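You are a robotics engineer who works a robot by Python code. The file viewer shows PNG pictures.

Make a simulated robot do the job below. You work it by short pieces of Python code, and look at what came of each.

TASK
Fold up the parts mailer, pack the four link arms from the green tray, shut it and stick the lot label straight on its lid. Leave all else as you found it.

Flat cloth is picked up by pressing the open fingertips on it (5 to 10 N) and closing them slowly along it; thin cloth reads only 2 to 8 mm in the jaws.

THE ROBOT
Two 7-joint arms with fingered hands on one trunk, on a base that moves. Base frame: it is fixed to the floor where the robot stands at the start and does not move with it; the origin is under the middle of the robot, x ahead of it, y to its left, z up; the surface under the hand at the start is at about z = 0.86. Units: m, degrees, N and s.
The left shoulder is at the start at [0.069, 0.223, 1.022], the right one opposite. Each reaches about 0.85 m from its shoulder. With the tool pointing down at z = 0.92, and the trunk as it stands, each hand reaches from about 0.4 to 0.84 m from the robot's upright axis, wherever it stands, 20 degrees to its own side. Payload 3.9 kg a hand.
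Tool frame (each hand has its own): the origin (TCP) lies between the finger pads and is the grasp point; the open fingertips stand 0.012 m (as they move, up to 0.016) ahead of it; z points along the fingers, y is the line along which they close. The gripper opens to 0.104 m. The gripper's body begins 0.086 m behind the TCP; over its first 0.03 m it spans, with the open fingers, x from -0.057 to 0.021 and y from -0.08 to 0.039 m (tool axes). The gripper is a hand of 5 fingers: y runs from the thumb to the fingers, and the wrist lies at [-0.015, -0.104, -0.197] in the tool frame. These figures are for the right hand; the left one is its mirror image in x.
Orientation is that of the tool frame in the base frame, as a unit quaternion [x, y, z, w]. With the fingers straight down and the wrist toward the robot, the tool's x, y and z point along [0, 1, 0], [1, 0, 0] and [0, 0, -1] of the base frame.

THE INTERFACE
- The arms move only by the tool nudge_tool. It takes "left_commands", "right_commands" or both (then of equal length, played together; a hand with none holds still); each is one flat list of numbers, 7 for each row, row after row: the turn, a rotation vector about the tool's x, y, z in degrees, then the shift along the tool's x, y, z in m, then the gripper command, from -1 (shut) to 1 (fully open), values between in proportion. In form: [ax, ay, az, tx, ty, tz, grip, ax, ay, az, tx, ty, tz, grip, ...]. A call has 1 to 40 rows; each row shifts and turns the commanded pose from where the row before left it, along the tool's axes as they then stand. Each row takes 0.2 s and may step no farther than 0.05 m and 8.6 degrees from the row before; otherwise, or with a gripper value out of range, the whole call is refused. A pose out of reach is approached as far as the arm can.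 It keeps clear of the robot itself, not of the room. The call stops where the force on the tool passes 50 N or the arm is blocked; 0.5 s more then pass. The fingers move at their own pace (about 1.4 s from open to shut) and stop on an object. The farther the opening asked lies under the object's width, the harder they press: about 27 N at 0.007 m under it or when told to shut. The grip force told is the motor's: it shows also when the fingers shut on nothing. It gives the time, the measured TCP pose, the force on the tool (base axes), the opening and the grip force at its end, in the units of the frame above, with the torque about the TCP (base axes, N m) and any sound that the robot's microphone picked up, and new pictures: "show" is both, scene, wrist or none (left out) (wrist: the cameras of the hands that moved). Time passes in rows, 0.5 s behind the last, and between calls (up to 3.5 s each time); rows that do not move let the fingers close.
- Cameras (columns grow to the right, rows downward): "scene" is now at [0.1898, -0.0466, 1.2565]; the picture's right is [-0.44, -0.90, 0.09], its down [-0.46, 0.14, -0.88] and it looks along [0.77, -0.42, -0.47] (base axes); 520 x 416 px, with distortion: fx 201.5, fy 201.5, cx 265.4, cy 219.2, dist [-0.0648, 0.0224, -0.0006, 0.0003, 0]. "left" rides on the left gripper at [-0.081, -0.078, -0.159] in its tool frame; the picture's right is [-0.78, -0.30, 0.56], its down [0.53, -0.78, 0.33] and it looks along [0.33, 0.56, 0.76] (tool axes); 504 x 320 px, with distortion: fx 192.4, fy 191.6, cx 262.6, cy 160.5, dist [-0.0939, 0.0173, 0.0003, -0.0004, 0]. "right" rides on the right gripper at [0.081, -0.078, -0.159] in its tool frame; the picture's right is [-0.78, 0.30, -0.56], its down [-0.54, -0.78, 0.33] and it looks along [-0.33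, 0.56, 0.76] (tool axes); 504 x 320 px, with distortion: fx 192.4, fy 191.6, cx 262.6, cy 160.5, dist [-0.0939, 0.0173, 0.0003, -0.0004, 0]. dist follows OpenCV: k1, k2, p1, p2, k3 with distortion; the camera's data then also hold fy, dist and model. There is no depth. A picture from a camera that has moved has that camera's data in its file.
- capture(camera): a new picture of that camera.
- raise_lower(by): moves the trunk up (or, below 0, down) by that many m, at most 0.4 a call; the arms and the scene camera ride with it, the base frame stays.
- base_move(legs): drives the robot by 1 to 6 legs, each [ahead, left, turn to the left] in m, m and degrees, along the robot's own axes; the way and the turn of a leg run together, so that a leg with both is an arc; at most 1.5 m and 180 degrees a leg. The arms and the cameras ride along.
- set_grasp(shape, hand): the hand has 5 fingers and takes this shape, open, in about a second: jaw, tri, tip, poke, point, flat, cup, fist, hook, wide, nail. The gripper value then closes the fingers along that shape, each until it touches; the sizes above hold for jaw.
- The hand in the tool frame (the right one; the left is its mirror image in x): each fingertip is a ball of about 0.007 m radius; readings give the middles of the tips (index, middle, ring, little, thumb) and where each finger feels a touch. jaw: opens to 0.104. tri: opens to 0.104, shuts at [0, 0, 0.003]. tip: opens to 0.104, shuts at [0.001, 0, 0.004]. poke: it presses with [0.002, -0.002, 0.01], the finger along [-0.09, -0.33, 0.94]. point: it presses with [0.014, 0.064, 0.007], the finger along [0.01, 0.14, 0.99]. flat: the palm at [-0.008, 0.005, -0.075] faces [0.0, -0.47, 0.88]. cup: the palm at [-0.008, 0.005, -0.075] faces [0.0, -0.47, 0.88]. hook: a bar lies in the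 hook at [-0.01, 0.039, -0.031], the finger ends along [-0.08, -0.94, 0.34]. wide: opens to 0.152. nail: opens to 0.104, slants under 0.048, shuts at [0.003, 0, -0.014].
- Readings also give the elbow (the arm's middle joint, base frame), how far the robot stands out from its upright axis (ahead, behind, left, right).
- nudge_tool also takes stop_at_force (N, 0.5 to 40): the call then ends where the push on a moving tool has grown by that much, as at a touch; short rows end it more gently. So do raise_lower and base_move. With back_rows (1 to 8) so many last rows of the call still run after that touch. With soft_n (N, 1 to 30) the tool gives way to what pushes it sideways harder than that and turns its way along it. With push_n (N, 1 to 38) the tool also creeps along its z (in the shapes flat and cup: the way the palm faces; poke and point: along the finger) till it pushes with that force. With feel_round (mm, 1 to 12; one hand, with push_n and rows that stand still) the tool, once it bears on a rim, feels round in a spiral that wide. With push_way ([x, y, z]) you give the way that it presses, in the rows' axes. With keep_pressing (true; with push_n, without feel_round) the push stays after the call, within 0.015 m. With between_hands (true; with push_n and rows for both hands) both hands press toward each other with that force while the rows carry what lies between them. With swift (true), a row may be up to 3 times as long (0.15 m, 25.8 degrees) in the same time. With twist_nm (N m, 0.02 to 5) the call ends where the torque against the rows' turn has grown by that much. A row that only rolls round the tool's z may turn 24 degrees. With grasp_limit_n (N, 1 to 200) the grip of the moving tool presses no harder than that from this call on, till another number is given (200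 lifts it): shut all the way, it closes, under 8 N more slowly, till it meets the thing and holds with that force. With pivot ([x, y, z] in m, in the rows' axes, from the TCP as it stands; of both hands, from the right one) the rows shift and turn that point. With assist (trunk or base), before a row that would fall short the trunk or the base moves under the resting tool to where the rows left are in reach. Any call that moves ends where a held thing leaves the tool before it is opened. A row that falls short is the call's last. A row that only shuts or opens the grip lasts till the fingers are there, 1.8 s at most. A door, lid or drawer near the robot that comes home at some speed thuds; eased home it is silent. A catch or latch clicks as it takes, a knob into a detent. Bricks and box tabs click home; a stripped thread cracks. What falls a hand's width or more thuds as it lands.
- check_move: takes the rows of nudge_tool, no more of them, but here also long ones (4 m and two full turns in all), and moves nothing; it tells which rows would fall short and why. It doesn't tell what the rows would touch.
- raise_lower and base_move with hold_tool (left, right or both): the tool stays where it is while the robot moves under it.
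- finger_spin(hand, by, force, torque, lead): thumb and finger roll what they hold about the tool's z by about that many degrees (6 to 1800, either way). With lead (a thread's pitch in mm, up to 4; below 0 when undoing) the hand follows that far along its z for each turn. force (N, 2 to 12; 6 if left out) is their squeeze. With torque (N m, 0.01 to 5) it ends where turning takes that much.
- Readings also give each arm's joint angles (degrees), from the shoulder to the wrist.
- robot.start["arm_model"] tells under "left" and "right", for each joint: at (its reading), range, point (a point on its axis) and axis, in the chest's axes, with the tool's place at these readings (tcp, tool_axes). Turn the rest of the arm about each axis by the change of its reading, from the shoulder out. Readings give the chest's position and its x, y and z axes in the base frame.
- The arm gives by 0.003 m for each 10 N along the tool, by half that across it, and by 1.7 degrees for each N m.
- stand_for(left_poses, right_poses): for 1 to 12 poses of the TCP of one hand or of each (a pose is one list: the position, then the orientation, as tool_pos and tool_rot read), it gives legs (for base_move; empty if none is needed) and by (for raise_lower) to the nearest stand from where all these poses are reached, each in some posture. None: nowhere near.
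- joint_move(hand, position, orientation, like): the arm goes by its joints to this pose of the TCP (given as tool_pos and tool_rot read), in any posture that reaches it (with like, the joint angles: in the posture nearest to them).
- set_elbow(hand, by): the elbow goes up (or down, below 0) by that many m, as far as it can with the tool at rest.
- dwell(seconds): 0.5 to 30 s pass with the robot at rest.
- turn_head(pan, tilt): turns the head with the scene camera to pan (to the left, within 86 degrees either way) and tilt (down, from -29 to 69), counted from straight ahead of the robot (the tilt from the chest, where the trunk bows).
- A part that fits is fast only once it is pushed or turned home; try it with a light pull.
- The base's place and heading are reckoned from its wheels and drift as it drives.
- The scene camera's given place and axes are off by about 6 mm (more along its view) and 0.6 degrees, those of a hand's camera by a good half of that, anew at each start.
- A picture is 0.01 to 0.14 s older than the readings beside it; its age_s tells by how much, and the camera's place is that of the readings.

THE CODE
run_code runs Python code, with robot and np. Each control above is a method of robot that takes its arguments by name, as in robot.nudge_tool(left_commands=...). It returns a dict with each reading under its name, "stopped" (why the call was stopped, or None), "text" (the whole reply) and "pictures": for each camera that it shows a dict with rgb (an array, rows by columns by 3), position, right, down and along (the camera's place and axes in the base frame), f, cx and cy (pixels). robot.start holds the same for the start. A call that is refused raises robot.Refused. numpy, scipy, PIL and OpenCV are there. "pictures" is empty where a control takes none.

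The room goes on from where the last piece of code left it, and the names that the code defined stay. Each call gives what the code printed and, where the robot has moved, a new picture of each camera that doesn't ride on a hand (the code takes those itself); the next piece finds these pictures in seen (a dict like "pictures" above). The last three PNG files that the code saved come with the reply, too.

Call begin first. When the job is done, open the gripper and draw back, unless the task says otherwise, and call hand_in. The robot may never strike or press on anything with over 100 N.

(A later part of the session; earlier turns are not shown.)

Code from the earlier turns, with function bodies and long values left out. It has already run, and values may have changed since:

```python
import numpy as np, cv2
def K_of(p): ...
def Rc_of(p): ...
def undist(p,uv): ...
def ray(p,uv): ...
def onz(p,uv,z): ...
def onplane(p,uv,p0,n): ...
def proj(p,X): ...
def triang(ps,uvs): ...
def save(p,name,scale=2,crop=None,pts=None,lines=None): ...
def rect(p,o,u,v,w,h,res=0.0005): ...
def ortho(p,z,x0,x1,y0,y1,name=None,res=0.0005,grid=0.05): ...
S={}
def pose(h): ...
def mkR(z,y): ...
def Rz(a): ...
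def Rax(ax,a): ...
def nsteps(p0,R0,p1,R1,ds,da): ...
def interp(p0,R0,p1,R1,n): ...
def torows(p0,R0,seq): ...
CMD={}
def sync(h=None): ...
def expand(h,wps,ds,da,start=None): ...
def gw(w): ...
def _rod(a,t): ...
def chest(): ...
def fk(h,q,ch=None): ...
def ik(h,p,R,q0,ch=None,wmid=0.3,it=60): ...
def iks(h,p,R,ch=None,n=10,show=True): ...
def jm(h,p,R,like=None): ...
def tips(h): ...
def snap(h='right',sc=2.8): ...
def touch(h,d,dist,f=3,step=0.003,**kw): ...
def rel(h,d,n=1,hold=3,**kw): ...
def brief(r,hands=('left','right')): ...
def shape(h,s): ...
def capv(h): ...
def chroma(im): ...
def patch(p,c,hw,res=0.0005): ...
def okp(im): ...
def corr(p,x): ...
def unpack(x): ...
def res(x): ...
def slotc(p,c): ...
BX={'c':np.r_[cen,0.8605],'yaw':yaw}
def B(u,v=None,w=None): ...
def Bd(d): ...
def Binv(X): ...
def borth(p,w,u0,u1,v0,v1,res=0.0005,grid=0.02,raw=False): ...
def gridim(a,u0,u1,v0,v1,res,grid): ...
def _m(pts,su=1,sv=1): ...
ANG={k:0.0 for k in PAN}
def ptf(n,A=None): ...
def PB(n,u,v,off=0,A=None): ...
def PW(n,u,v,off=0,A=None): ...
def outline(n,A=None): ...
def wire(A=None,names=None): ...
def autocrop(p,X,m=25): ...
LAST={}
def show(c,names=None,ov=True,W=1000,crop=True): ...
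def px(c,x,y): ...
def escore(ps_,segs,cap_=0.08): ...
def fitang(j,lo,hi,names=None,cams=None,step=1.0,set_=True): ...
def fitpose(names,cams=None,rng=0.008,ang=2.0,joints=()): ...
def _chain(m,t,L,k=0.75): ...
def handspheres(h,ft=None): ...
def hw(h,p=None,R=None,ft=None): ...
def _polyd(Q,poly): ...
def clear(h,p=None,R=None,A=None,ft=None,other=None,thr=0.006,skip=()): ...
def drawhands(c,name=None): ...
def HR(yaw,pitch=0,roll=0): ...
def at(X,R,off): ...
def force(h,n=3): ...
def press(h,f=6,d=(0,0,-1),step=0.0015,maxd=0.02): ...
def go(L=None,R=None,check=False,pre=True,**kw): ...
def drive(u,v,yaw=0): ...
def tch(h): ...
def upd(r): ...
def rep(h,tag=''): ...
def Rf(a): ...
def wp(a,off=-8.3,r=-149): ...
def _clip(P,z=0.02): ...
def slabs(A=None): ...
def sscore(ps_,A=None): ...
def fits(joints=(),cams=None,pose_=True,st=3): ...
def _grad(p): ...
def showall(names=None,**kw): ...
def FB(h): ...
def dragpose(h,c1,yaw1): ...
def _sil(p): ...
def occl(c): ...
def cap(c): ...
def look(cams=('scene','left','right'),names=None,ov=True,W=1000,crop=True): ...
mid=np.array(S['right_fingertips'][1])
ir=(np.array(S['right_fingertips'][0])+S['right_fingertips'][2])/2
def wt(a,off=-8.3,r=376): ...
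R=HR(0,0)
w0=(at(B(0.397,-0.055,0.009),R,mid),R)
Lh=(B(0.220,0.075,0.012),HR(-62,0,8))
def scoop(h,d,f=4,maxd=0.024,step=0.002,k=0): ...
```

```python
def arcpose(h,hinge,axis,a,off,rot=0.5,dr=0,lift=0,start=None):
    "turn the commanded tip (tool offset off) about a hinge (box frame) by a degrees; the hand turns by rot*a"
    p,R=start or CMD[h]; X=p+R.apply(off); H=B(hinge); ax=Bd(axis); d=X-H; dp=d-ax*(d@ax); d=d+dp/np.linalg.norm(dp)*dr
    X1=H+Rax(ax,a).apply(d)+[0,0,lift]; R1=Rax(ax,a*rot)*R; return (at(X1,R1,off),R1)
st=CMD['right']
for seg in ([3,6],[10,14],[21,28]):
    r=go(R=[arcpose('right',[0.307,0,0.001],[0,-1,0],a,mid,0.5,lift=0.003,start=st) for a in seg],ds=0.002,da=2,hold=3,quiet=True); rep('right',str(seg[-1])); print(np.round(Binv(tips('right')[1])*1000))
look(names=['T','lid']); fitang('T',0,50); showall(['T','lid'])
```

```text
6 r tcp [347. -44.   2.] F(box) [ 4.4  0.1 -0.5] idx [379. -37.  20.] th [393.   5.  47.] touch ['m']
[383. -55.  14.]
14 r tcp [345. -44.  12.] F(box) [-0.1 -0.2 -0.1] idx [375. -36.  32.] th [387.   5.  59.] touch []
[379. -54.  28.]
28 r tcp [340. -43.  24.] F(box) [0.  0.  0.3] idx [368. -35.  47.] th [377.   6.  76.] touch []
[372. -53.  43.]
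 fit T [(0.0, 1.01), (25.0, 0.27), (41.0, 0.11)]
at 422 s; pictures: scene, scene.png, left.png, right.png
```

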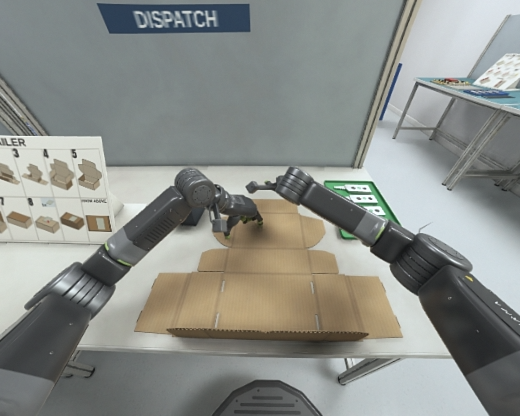

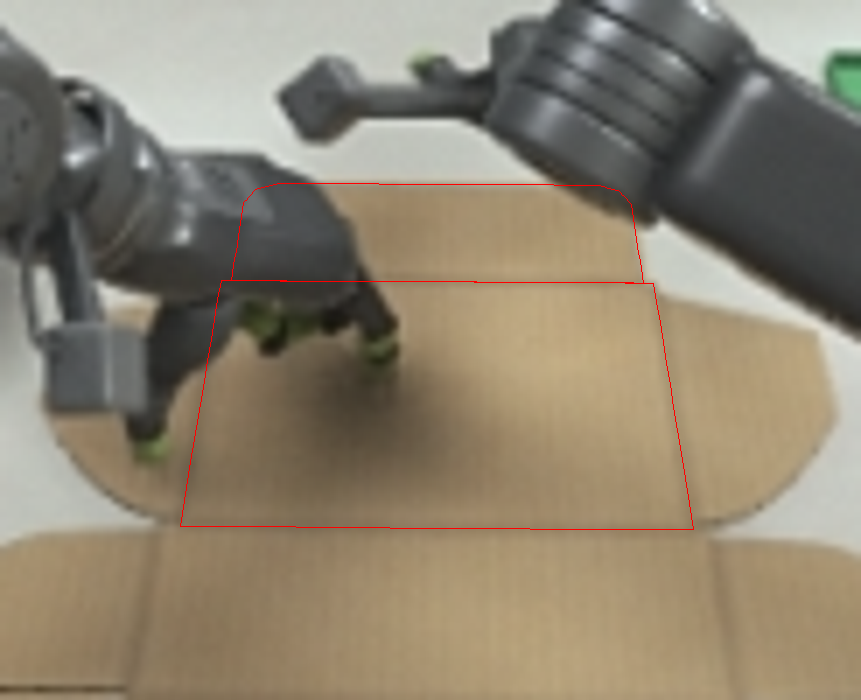

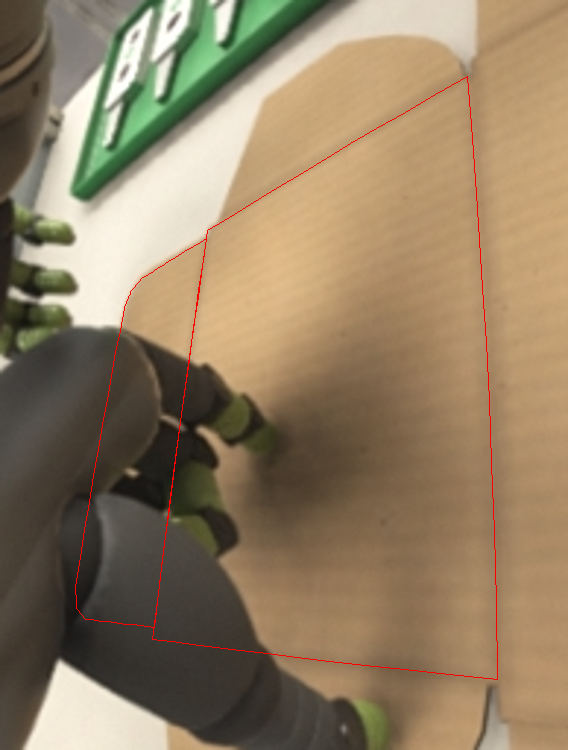

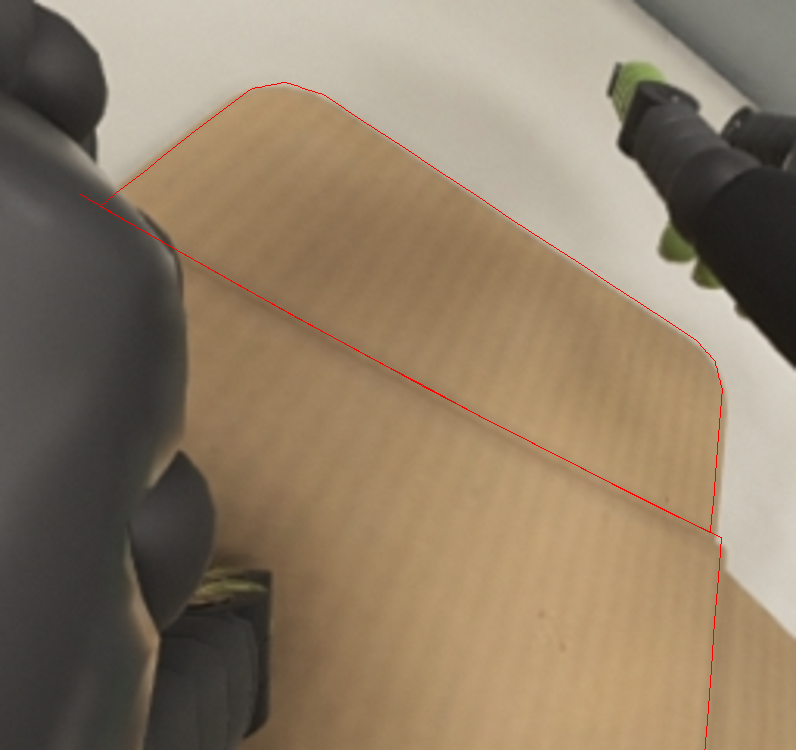

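```python
r=go(R=(B(0.33,-0.06,0.07),HR(0,0)),ds=0.01,quiet=True,free=True)
shape('right','tip'); idx=np.array(S['right_fingertips'][0]); print(idx)
R=HR(0,-5); w0=(at(B(0.396,-0.06,0.008),R,idx),R); print(clear('right',*w0,thr=0.012))
r=go(R=[(w0[0]+[0,0,0.03],w0[1]),(w0[0]+[0,0,0.002],w0[1])],free=True,ds=0.01,quiet=True)
press('right',1.0,step=0.001)
def rel_touch(h,k):
    t=(S.get(h+'_touch') or [None]*5)[k]
    if t is None: return None
    return np.round(Rz(-BX['yaw']).apply(pose(h)[1].apply(np.array(t)-S[h+'_fingertips'][k]))*1000,1)
for i in range(10):
    r=go(R=(CMD['right'][0]+Bd([-0.002,0,0]),None),hold=3,quiet=True); F=FB('right')
    print(i,'F',np.round(F,1),'tip',np.round(Binv(tips('right')[0])*1000),rel_touch('right',0),S['right_fingertips'][0])
    if F[0]>4.5: break
```

```text
[-0.0003  0.0564  0.0034]
{'lid': '8 thumb3', 'T': '6 index3', 'table': '1 index3'}
 press right went 0.0060 F [-0.3  -0.01  1.19] p(box) [ 0.3406 -0.0592  0.0127] [[0.0, 0.0599, 0.0086], None, None, None, None]
0 F [1.2 0.5 3.5] tip [389. -60.   6.] [ 6.   3.1 -6.2] [-0.0002, 0.0495, 0.0045]
1 F [ 0.1 -0.5  4.4] tip [388. -58.   5.] [ 4.2  1.7 -6.6] [0.0012, 0.0508, 0.0038]
2 F [ 0.1 -0.4  5. ] tip [390. -58.   4.] [ 5.   2.4 -5.5] [0.0009, 0.0531, 0.0043]
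3 F [ 2.2 -1.1  5.2] tip [386. -58.   6.] [ 3.6  2.6 -7.2] [0.0003, 0.0516, 0.0036]
4 F [ 3.1 -0.3  3.5] tip [383. -58.   7.] [ 1.   1.5 -4.3] [0.0003, 0.0516, 0.0036]
5 F [4.6 0.3 4. ] tip [383. -58.   5.] [-1.5 -0.  -3.6] [0.0013, 0.0527, 0.004]
at 448 s; pictures: scene
```

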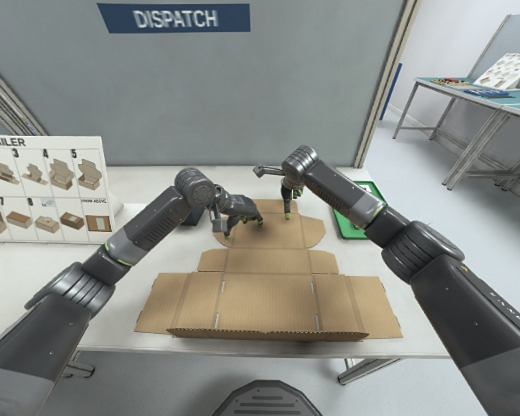

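```python
wc=0.104
r=go(R=(CMD['right'][0]+Bd([-0.001,0,0.001]),None),hold=3,quiet=True); print(np.round(FB('right'),1),rel_touch('right',0))
for i in range(7):
    wc-=0.005; F=FB('right')
    du=0.0025+float(np.clip((F[0]-5.5)*0.0004,-0.0015,0.0015)); dz=0.0012
    r=go(R=(CMD['right'][0]+Bd([du,0,dz]),None,gw(wc)),hold=4,quiet=True); F=FB('right')
    print('%.3f'%wc,'F',np.round(F,1),'tip',np.round(Binv(tips('right')[0])*1000),rel_touch('right',0),S['right_fingertips'][0],S['right_gripper_width'],S['right_finger_force'])
    if F[0]<1: break
look(names=['T','lid'])
```

```text
[ 4.8 -0.2  3.3] [-2.4 -0.4 -2.9]
0.099 F [5.4 0.4 2.2] tip [382. -59.   8.] [-1.3  0.7 -3.8] [-0.0004, 0.051, 0.0035] 0.0901 0.0
0.094 F [ 0.6 -0.3  3.4] tip [378. -59.   6.] [-1.5 -0.4 -5.2] [0.0001, 0.0456, 0.0061] 0.0918 0.1
at 457 s; pictures: scene, scene.png, left.png, right.png
```

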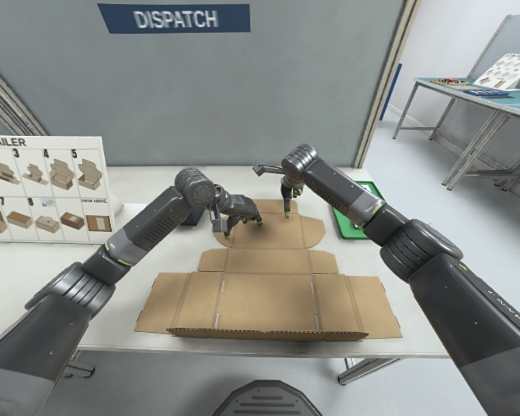

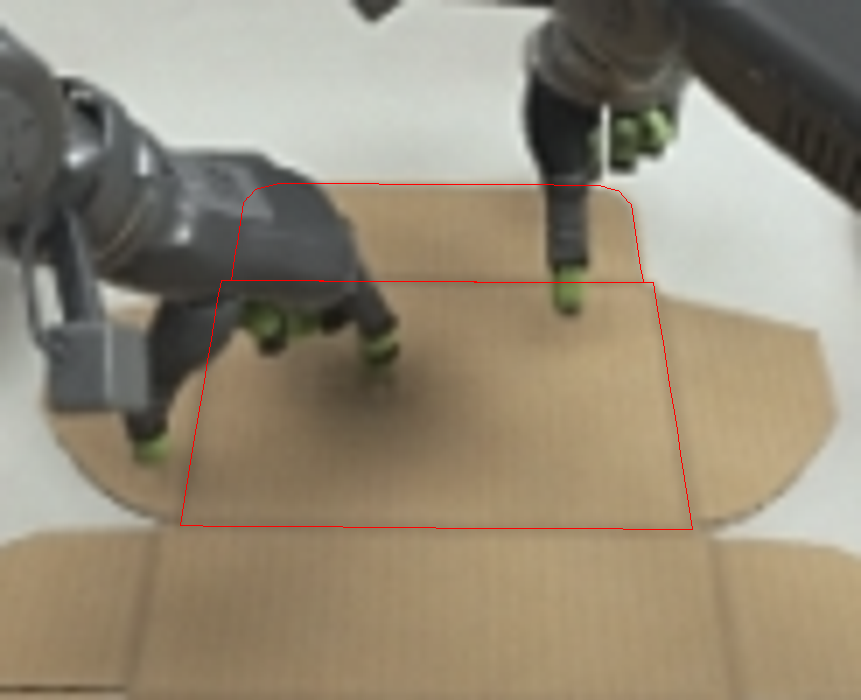

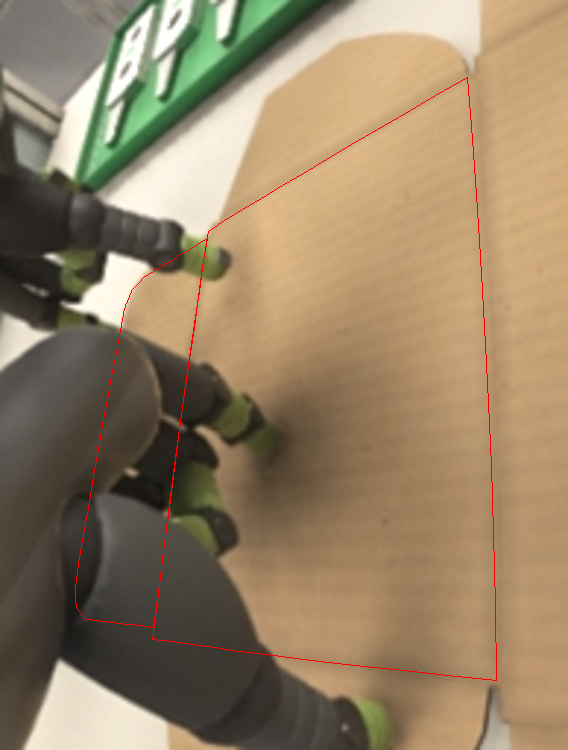

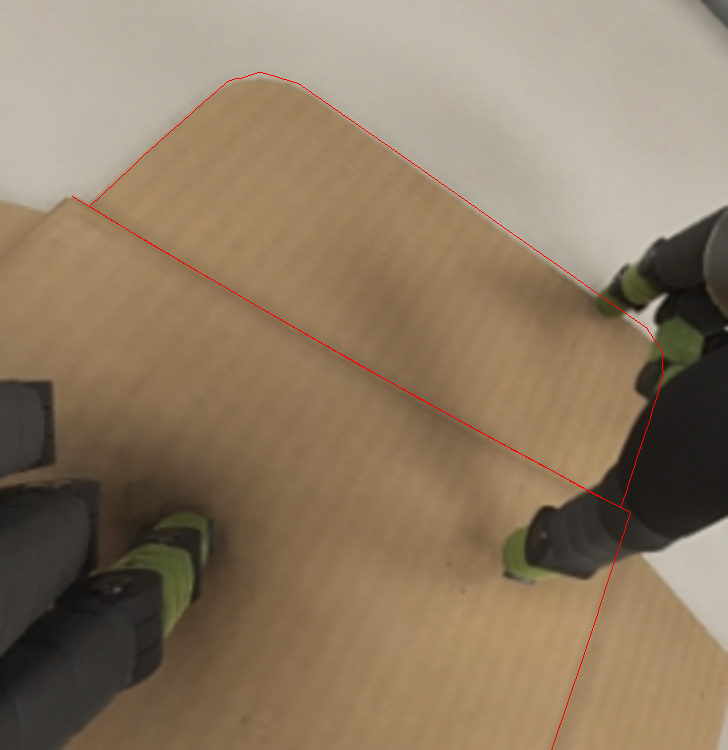

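```python
r=go(L=(CMD['left'][0]+[0,0,0.04],None),R=(CMD['right'][0]+[0,0,0.05],None,1.0),ds=0.008,quiet=True,free=True)
r=go(L=(B(0.08,0.12,0.15),HR(-70)),R=(B(0.20,-0.15,0.14),HR(15)),quiet=True,free=True)
drive(-0.40,0)
look(); fits(('F',)); showall()
borth(LAST['scene'],0.0,-0.16,0.0,-0.36,0.36,res=0.0006).save('a.png')
RL=HR(-90,0,-15)
iks('left',B(-0.068-0.055,0.01,0.016),RL,n=0)
```

```text
drove None [0.0703, -0.411, -1.3] [-0.3973  0.0048 -0.0005]
 sfit [ 0.4662 -0.4211  0.8605] -2.03 moved (array([-1.3,  4.2]), np.float64(-0.64)) {'F': 85.8}
left [ 69.  37. -71. 126.  92. -68.  -4.] margin 18 elbow [ 0.37 -0.01  1.  ]
at 468 s; pictures: scene, left.png, right.png, a.png
```

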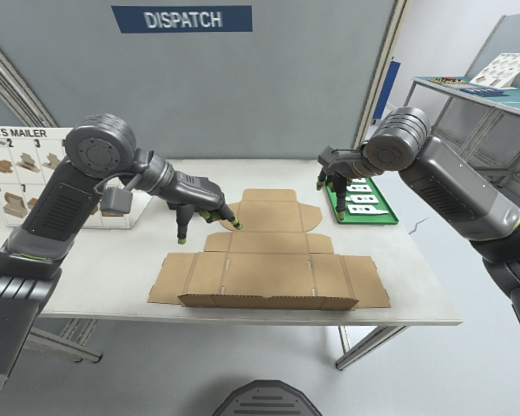

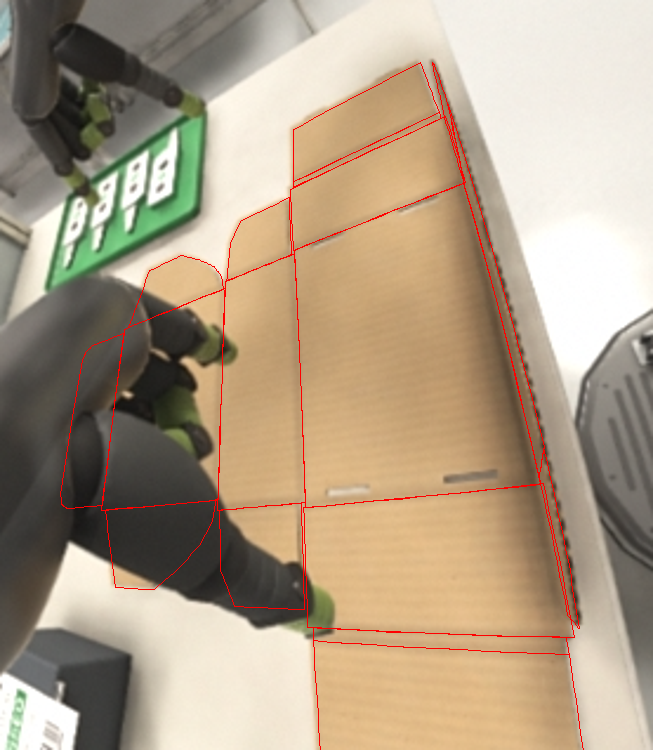

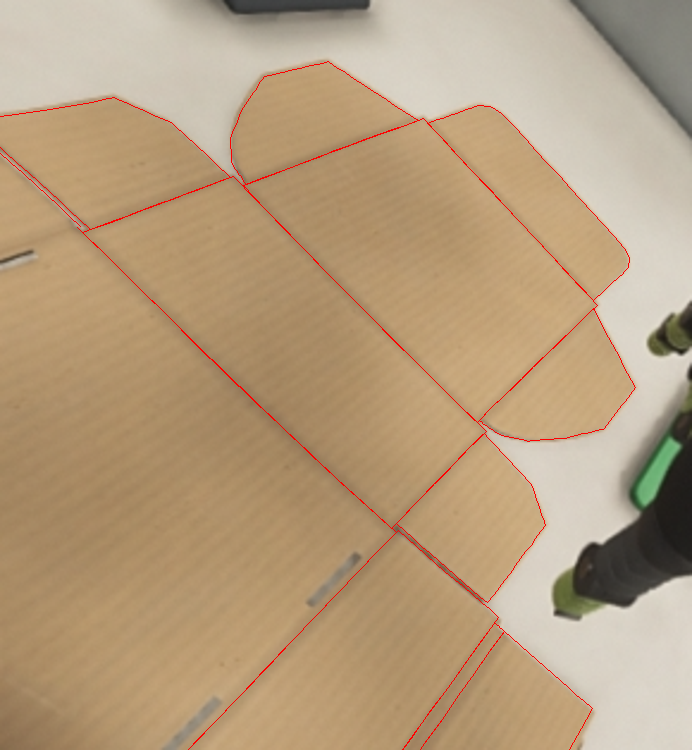

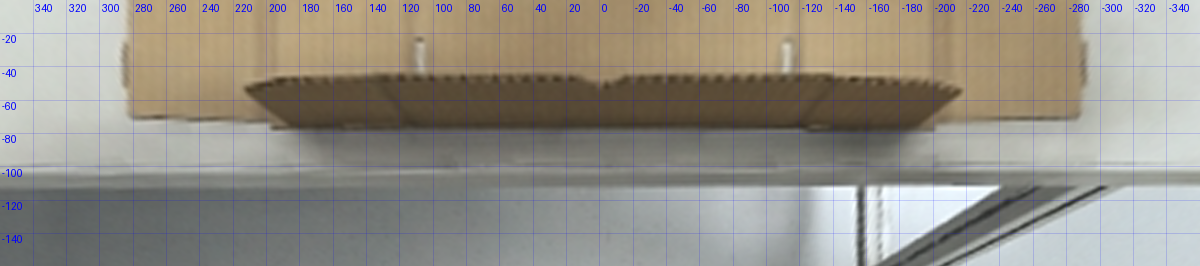

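```python
RL=HR(-90,0,-15)
w=[(B(-0.03,0.0,0.11),RL),(B(-0.04,0.0,0.05),RL),(B(-0.055,0.0,0.016),RL),(B(-0.068,0.0,0.016),RL)]
for p_,R_ in w: print(clear('left',p_,R_))
r=go(L=w[:2],ds=0.02,quiet=True,free=True)
r=go(L=w[2:],ds=0.006,quiet=True)
tg=(B(-0.060,0,0)[:2],-1.8)
r=go(L=dragpose('left',*tg),ds=0.003,da=1,hold=3,quiet=True); 
BX['c']=np.r_[tg[0],0.8605]; BX['yaw']=tg[1]; rep('left')
shape('right','hook')
R=HR(0,0)
r=go(R=[(at(B(0.40,-0.055,0.08),R,mid),R),(at(B(0.405,-0.055,0.0115),R,mid),R)],ds=0.015,free=True,quiet=True); rep('right')
look(); fits(('F',)); showall()
```

```text
{}
{}
{'base': '5 index3'}
{'base': '5 index3', 'F': '-1 thumb3'}
 l tcp [-68.  -0.  19.] F(box) [0.6 0.1 0.1] idx [-69. -58.  17.] th [-69.  59.  18.] touch []
 r tcp [367. -43.   2.] F(box) [ 0.4  0.2 -0.4] idx [400. -35.  18.] th [414.   5.  43.] touch []
 sfit [ 0.4072 -0.4199  0.8605] -1.46 moved (array([ 1. , -0.9]), np.float64(0.34)) {'F': 87.7}
at 488 s; pictures: scene, scene.png, left.png, right.png
```

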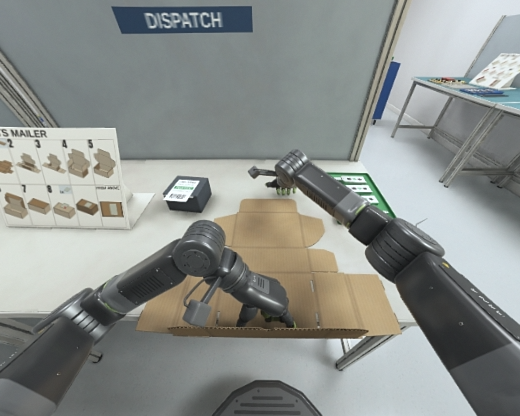

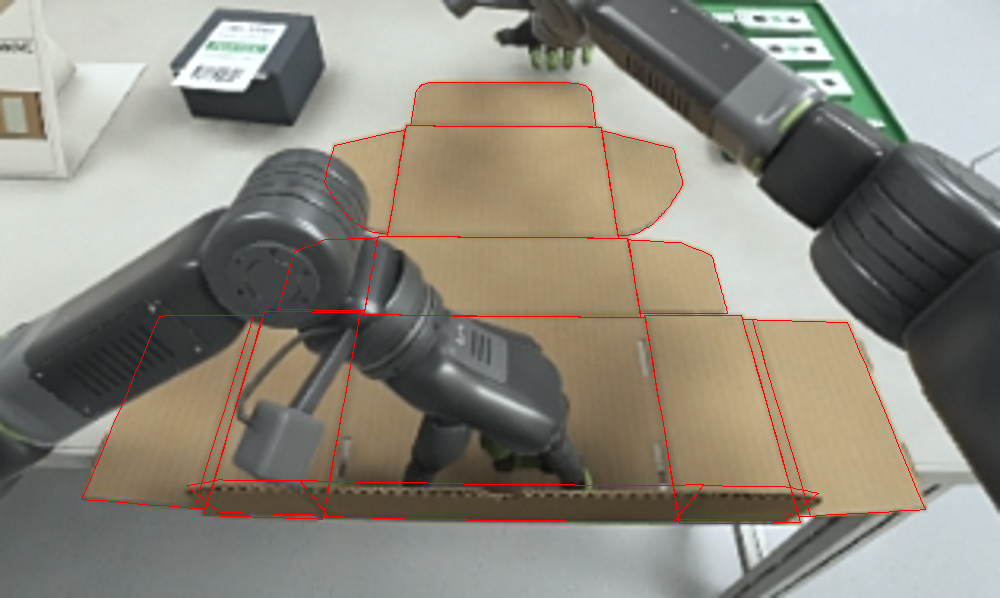

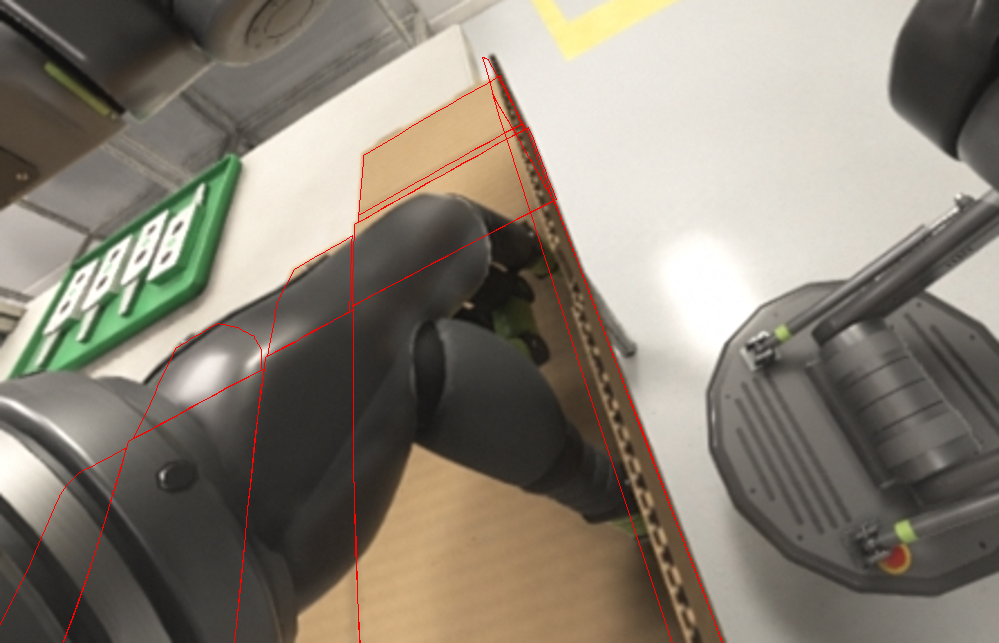

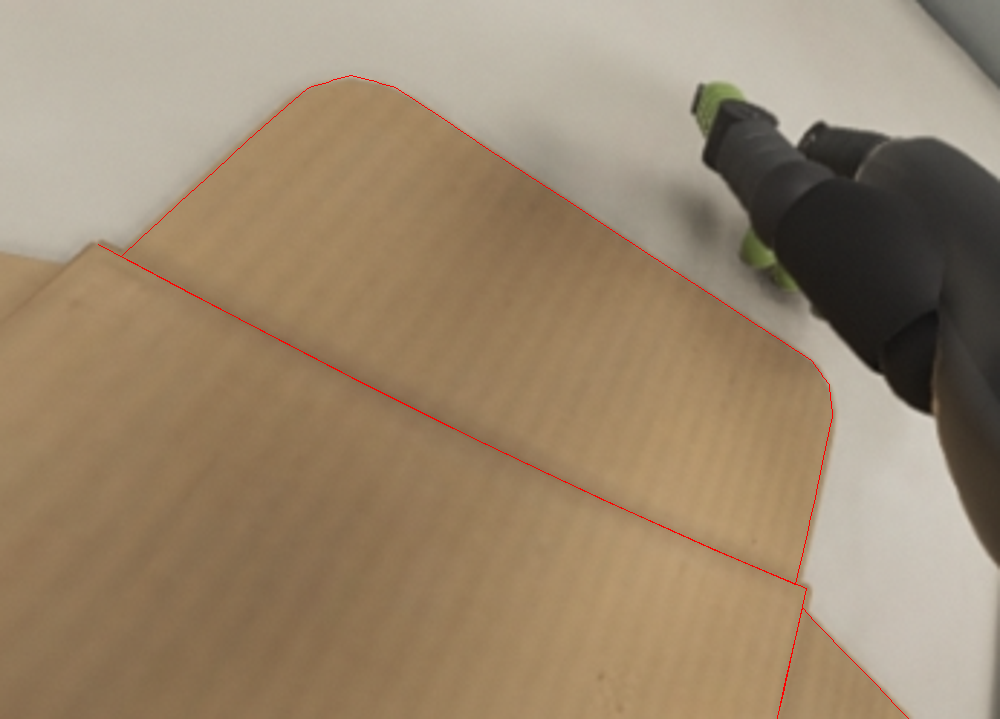

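```python
ANG['F']=86
R=HR(0,0)
r=go(R=(at(B(0.408,-0.066,0.011),R,mid),R),ds=0.01,quiet=True)
r=go(L=(CMD['left'][0]+Bd([0.001,0,-0.006]),None),ds=0.002,hold=3,quiet=True); rep('left')
for i in range(10):
    r=go(L=(CMD['left'][0]+[0,0,-0.0012],None),hold=4,quiet=True); rep('left')
    look(('right',)); fits(('K',),pose_=False); hgt=PB('T',384,0)[2]; print('   edge height',round(hgt*1000))
    if hgt>0.032: break
look(ov=False)
```

```text
l tcp [-69.   3.  12.] F(box) [ 0.7 -0.  -0.1] idx [-70. -55.  11.] th [-69.  62.  11.] touch []
 l tcp [-69.   2.  12.] F(box) [ 0.3  0.  -0. ] idx [-69. -56.  10.] th [-69.  61.  10.] touch []
 sfit [ 0.4072 -0.4199  0.8605] -1.46 moved  {'K': -0.6}
   edge height -2
 l tcp [-68.   2.  11.] F(box) [0.5 0.5 1.3] idx [-69. -56.   9.] th [-68.  62.  11.] touch ['i', 't']
 sfit [ 0.4072 -0.4199  0.8605] -1.46 moved  {'K': -0.5}
   edge height -2
 l err [0.0004 0.0009 0.004 ] 0.2deg
 l tcp [-68.   2.  10.] F(box) [1.1 0.8 2.4] idx [-70. -57.   9.] th [-68.  62.   9.] touch ['i', 't']
 sfit [ 0.4072 -0.4199  0.8605] -1.46 moved  {'K': -0.6}
   edge height -2
 l err [ 0.0004 -0.0002  0.005 ] 0.6deg
 l tcp [-68.   1.  10.] F(box) [ 0.1 -0.2  3.9] idx [-68. -50.   6.] th [-68.  61.   8.] touch ['i']
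 sfit [ 0.4072 -0.4199  0.8605] -1.46 moved  {'K': 3.4}
   edge height 20
 l err [-0.0005 -0.0005  0.0043] 0.7deg
 l tcp [-68.   1.   8.] F(box) [ 0.1 -1.1  4. ] idx [-71. -49.   5.] th [-69.  61.   6.] touch ['i']
 sfit [ 0.4072 -0.4199  0.8605] -1.46 moved  {'K': 9.7}
   edge height 53
at 502 s; pictures: scene, scene.png, left.png, right.png
```

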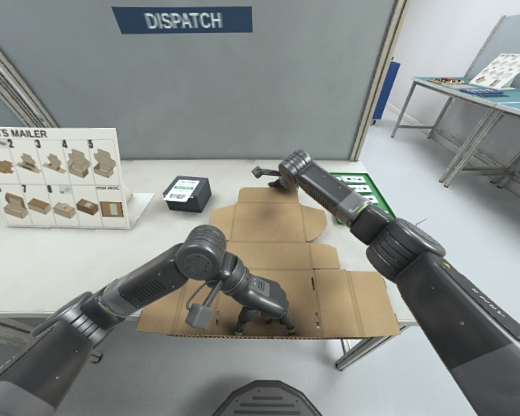

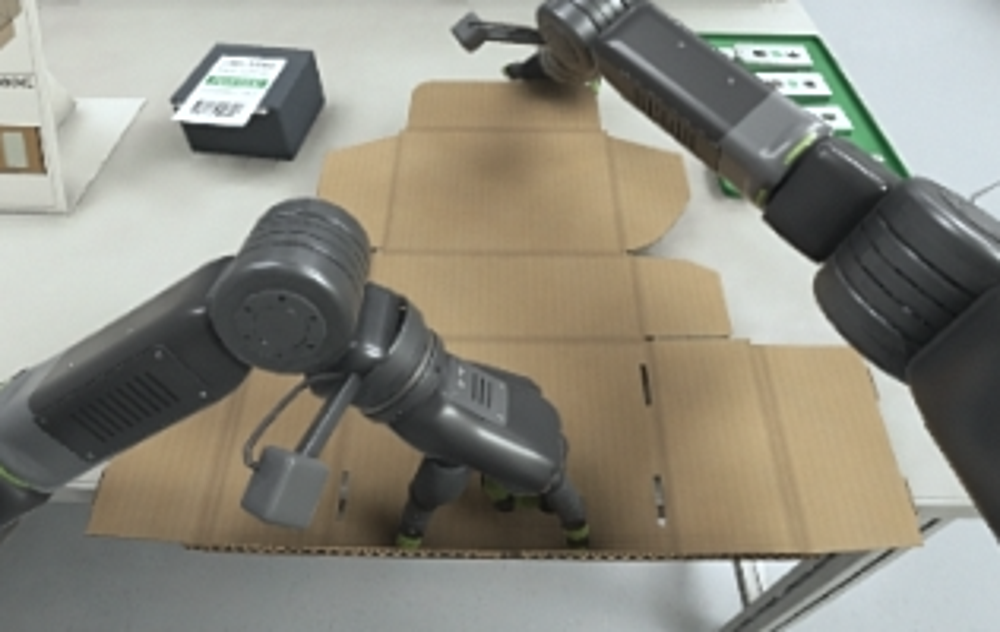

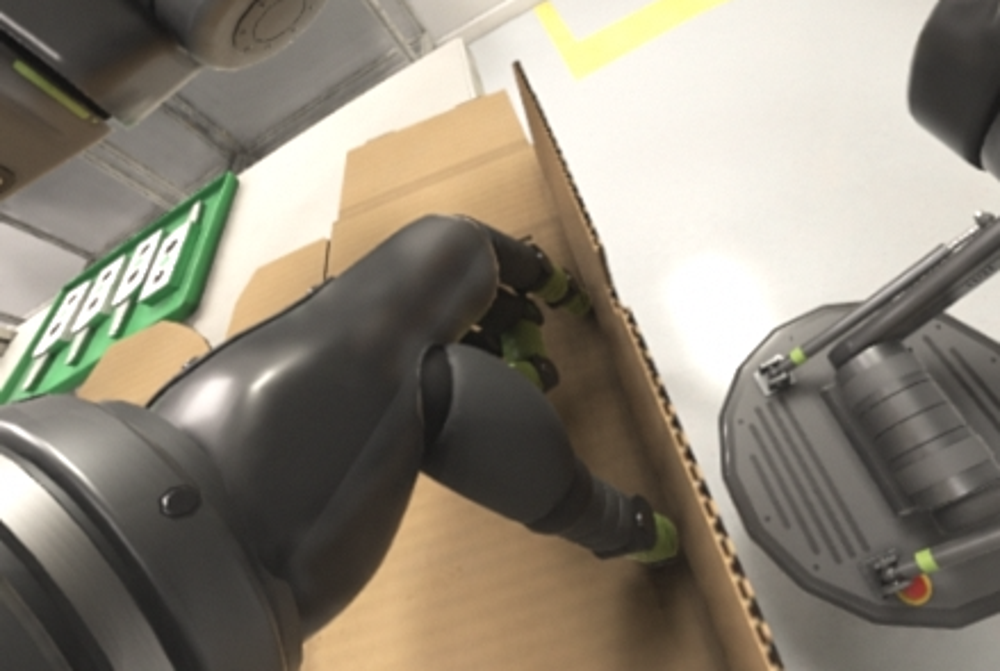

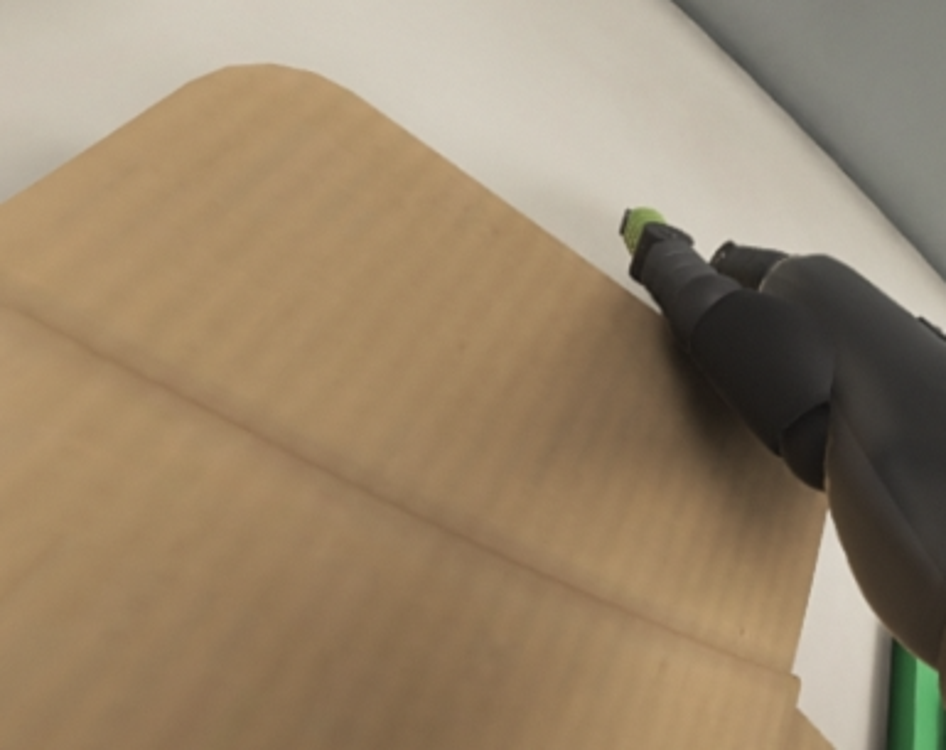

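```python
R=HR(0,0)
r=go(R=(at(B(0.376,-0.064,0.012),R,mid),R),ds=0.005,hold=2,quiet=True); rep('right')
r=go(L=(CMD['left'][0]+[0,0,0.012],None),ds=0.0015,hold=2,quiet=True); rep('left'); rep('right')
r=go(L=[(CMD['left'][0]+Bd([0.02,0,0.02]),None),(B(-0.01,0.03,0.12),HR(-80,0,-5)),(B(0.14,0.10,0.12),HR(-62,0,5))],ds=0.015,quiet=True,free=True); rep('right')
look(); fits(('K',)); showall()
```

```text
r tcp [340. -53.   0.] F(box) [ 1.4 -0.1  0.5] idx [372. -45.  16.] th [389.  -4.  42.] touch ['l', 't']
 l tcp [-67.   2.  18.] F(box) [-0.3  0.3 -0. ] idx [-68. -57.  16.] th [-68.  62.  16.] touch []
 r tcp [340. -53.  -0.] F(box) [-0.1  0.4 -0.3] idx [372. -45.  16.] th [389.  -4.  42.] touch []
 r tcp [340. -53.  -0.] F(box) [ 0.9  0.2 -0.6] idx [373. -45.  16.] th [388.  -3.  42.] touch []
 sfit [ 0.4038 -0.4176  0.8605] -0.75 moved (array([-3.5,  2.2]), np.float64(0.71)) {'K': 4.8}
at 517 s; pictures: scene, scene.png, left.png, right.png
```

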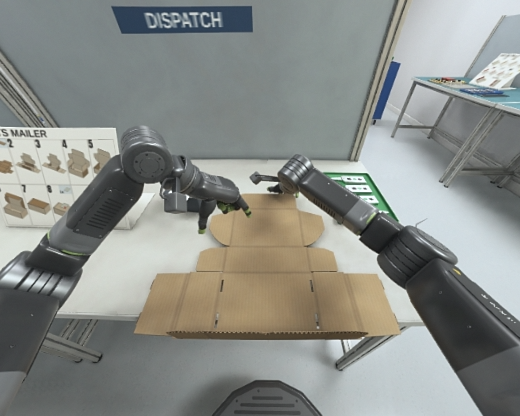

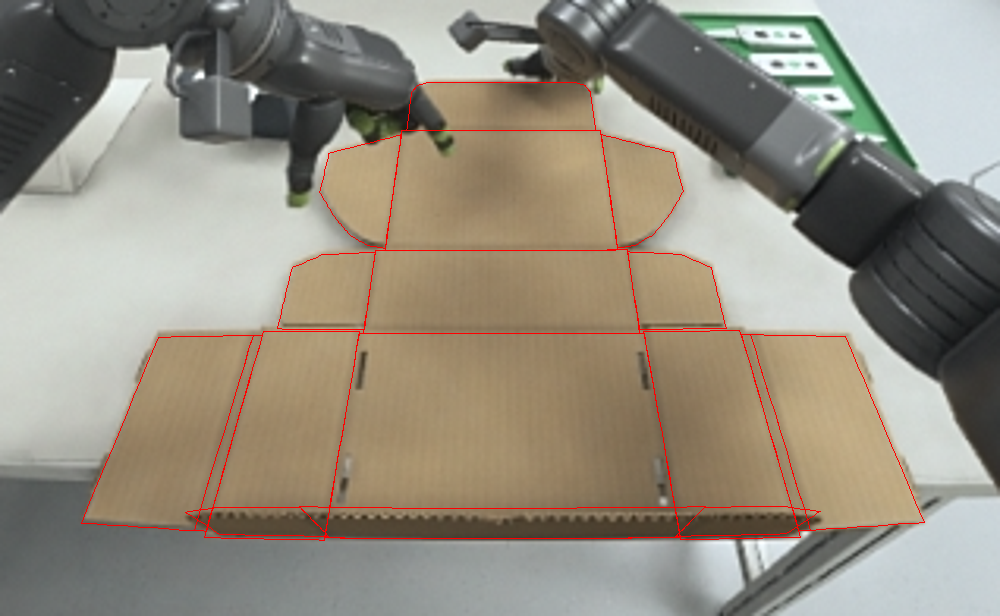

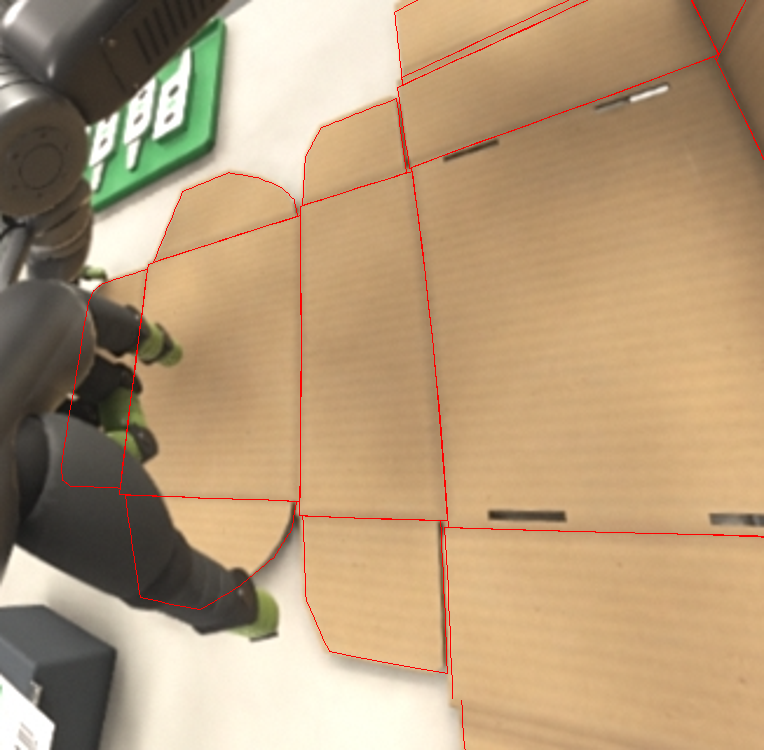

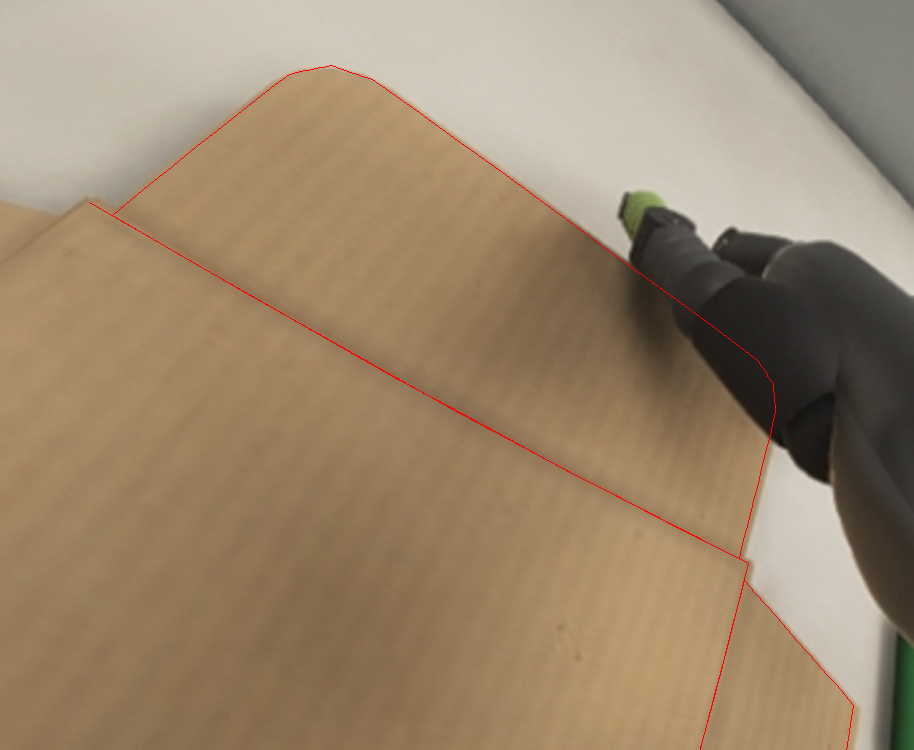

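```python
ANG['K']=0
def wt(a,off=-8.3,r=374):
    R=HR(0,np.interp(a,[0,40,110],[0,0,10])); return (at(PW('T',r,-58,off,{'T':a}),R,ir),R)
print(Binv(wt(19)[0]),Binv(CMD['right'][0]))
r=go(R=wt(19),ds=0.003,quiet=True)
Lh=(B(0.220,0.075,0.012),HR(-62,0,8))
r=go(L=[(Lh[0]+[0,0,0.04],Lh[1])],free=True,ds=0.02,quiet=True)
r=go(L=[(Lh[0]+[0,0,0.001],Lh[1])],ds=0.004,quiet=True,hold=3); rep('left'); rep('right')
press('left',13); rep('left'); rep('right')
r=go(R=[wt(a) for a in (25,35,45)],ds=0.004,da=3,hold=4,quiet=True); rep('right','45'); rep('left')
look(names=['T','lid','DL','DR']); fits(('T',)); showall(['T','lid','DL','DR'])
```

```text
[ 0.3409 -0.0478 -0.001 ] [ 0.3421 -0.059   0.0006]
 l tcp [219.  75.  15.] F(box) [ 0.  -0.1  2.6] idx [247.  24.  13.] th [191. 128.  13.] touch ['i']
 r tcp [341. -48.  -3.] F(box) [ 0.2 -0.1 -1.6] idx [375. -41.  12.] th [389.   2.  39.] touch ['i', 'r']
 l err [ 0.0004 -0.0013  0.0041] 0.9deg
 l err [-0.0014 -0.002   0.0039] 1.0deg
 l err [-0.0005 -0.002   0.004 ] 1.0deg
 l err [-0.0001 -0.0015  0.0053] 1.0deg
 l err [ 0.0003 -0.0013  0.0067] 1.0deg
 l err [ 0.0009 -0.0022  0.0077] 0.9deg
 press left went 0.0090 F [-1.72  1.14 13.08] p(box) [0.2209 0.0728 0.0117] [[-0.0043, 0.0561, 0.01], None, None, None, [-0.0039, -0.0629, 0.0086]]
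 l tcp [221.  73.  12.] F(box) [-1.7  1.1 13.1] idx [245.  28.   9.] th [194. 123.  10.] touch ['i', 't']
 r tcp [342. -49.  -3.] F(box) [ 0.4  0.2 -2.9] idx [375. -41.  13.] th [390.   0.  39.] touch ['i']
45 r tcp [328. -49.  25.] F(box) [ 1.1  0.1 -3.9] idx [361. -40.  41.] th [376.   1.  67.] touch ['i', 'r']
 l tcp [221.  72.  11.] F(box) [-1.7  0.6 13. ] idx [245.  27.   8.] th [194. 122.   9.] touch ['i', 't']
 sfit [ 0.3996 -0.4156  0.8605] 0.49 moved (array([-4.2,  2. ]), np.float64(1.24)) {'T': 33.2}
at 540 s; pictures: scene, scene.png, left.png, right.png
```

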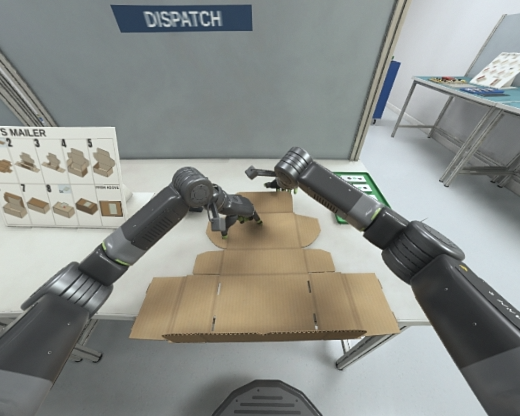

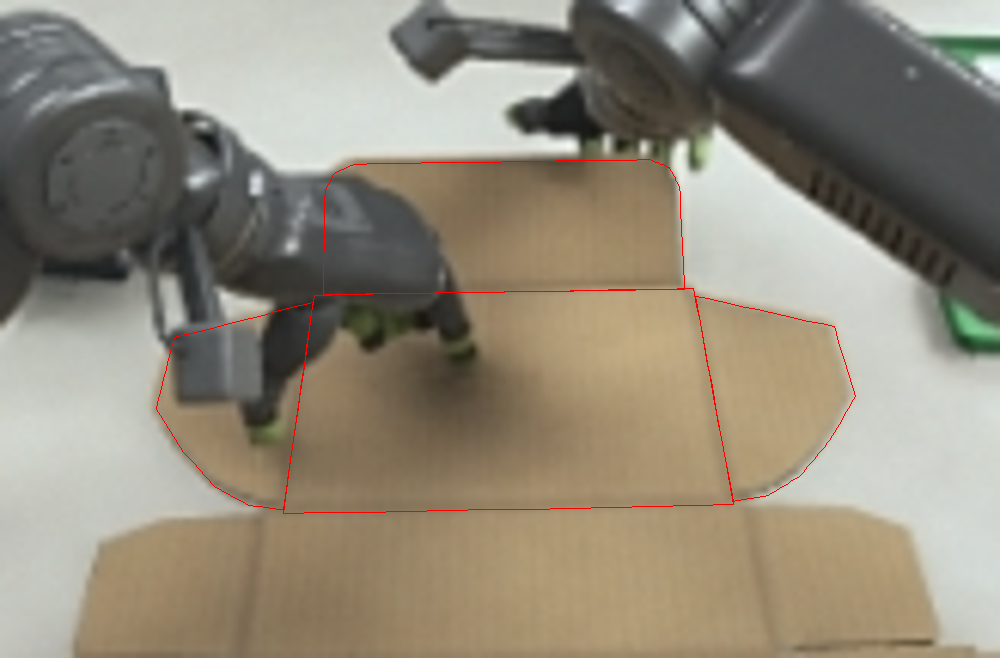

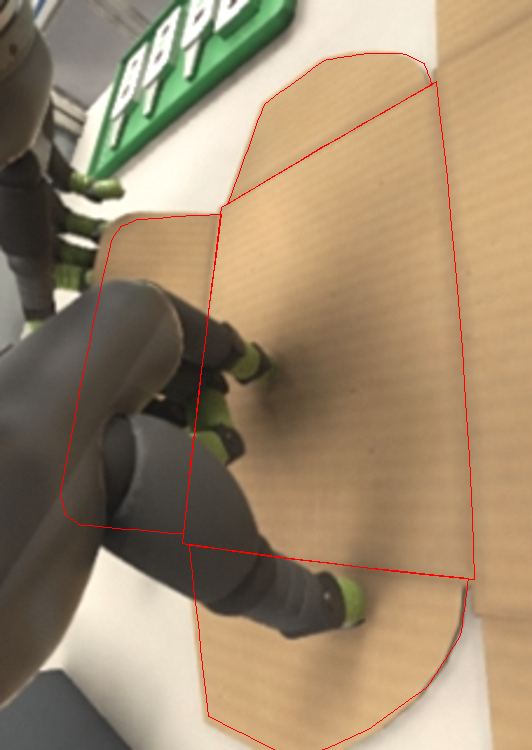

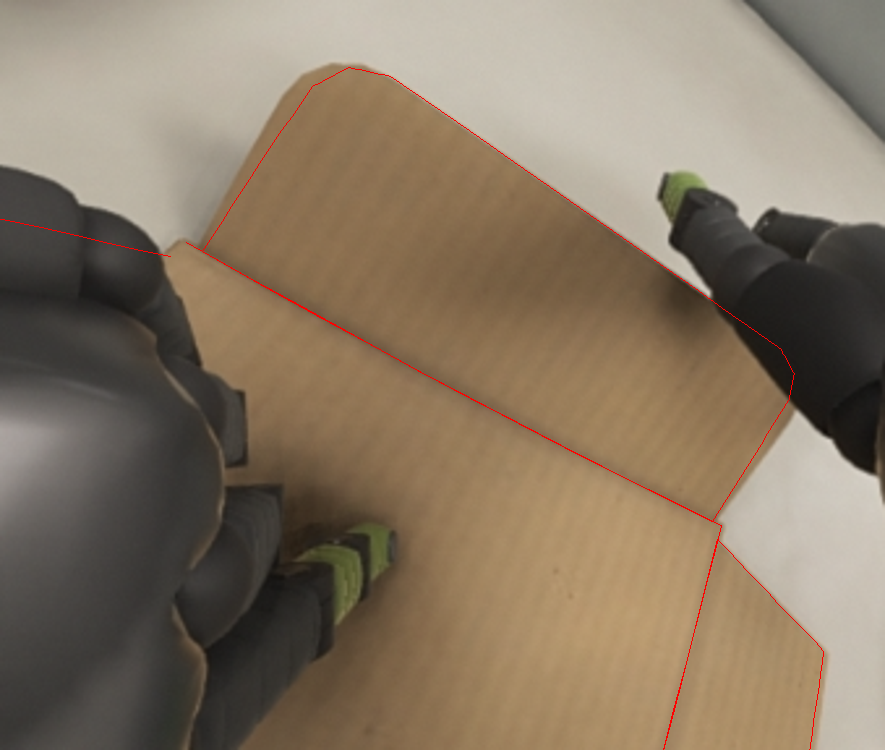

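```python
fitang('T',30,55)
print([ (a,clear('left',A={'T':a})) for a in (100,112)])
r=go(R=[wt(a,r=373) for a in (55,65,75)],ds=0.004,da=3,hold=4,quiet=True); rep('right','75'); rep('left')
r=go(R=[wt(a,r=373) for a in (85,95,105,113)],ds=0.004,da=3,hold=4,quiet=True); rep('right','113'); rep('left')
look(names=['T','lid','DL','DR']); ANG['T']=110; fits(('T',)); fitang('T',95,125)
r=go(R=[wt(a,r=373) for a in (100,85,70,60)],ds=0.005,da=3,hold=4,quiet=True); rep('right','60')
look(names=['T','lid','DL','DR']); fitang('T',60,100); fits(('T',)); showall(['T','lid','DL','DR'])
```

```text
fit T [(43.0, 1.33)]
[(100, {'lid': '-1 index3', 'DL': '0 thumb3', 'table': '1 index3'}), (112, {'lid': '-1 index3', 'T': '2 little1', 'DL': '0 thumb3', 'table': '1 index3'})]
75 r tcp [302. -48.  43.] F(box) [ 2.5 -0.4 -2.4] idx [333. -39.  63.] th [346.   2.  89.] touch ['i', 'r']
 l tcp [227.  66.  11.] F(box) [ 0.1 -2.1 12. ] idx [251.  20.   8.] th [198. 117.  10.] touch ['i', 't']
113 r tcp [261. -48.  43.] F(box) [ 2.9 -0.3  1. ] idx [290. -39.  64.] th [301.   2.  93.] touch ['r']
 l tcp [226.  66.  12.] F(box) [-1.8 -1.5 12.2] idx [250.  19.   8.] th [199. 117.  10.] touch ['i', 't']
 sfit [ 0.3957 -0.4092  0.8605] -0.35 moved (array([-3.8,  6.4]), np.float64(-0.84)) {'T': 108.8}
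 fit T [(110.0, 0.95), (125.0, 0.54)]
60 r tcp [316. -50.  36.] F(box) [ 0.7 -2.6  3.1] idx [347. -43.  53.] th [361.   0.  80.] touch ['l']
 fit T [(66.0, 1.19)]
 sfit [ 0.3956 -0.4086  0.8605] -0.27 moved (array([-0.1,  0.6]), np.float64(0.07)) {'T': 66.8}
at 560 s; pictures: scene, scene.png, left.png, right.png
```

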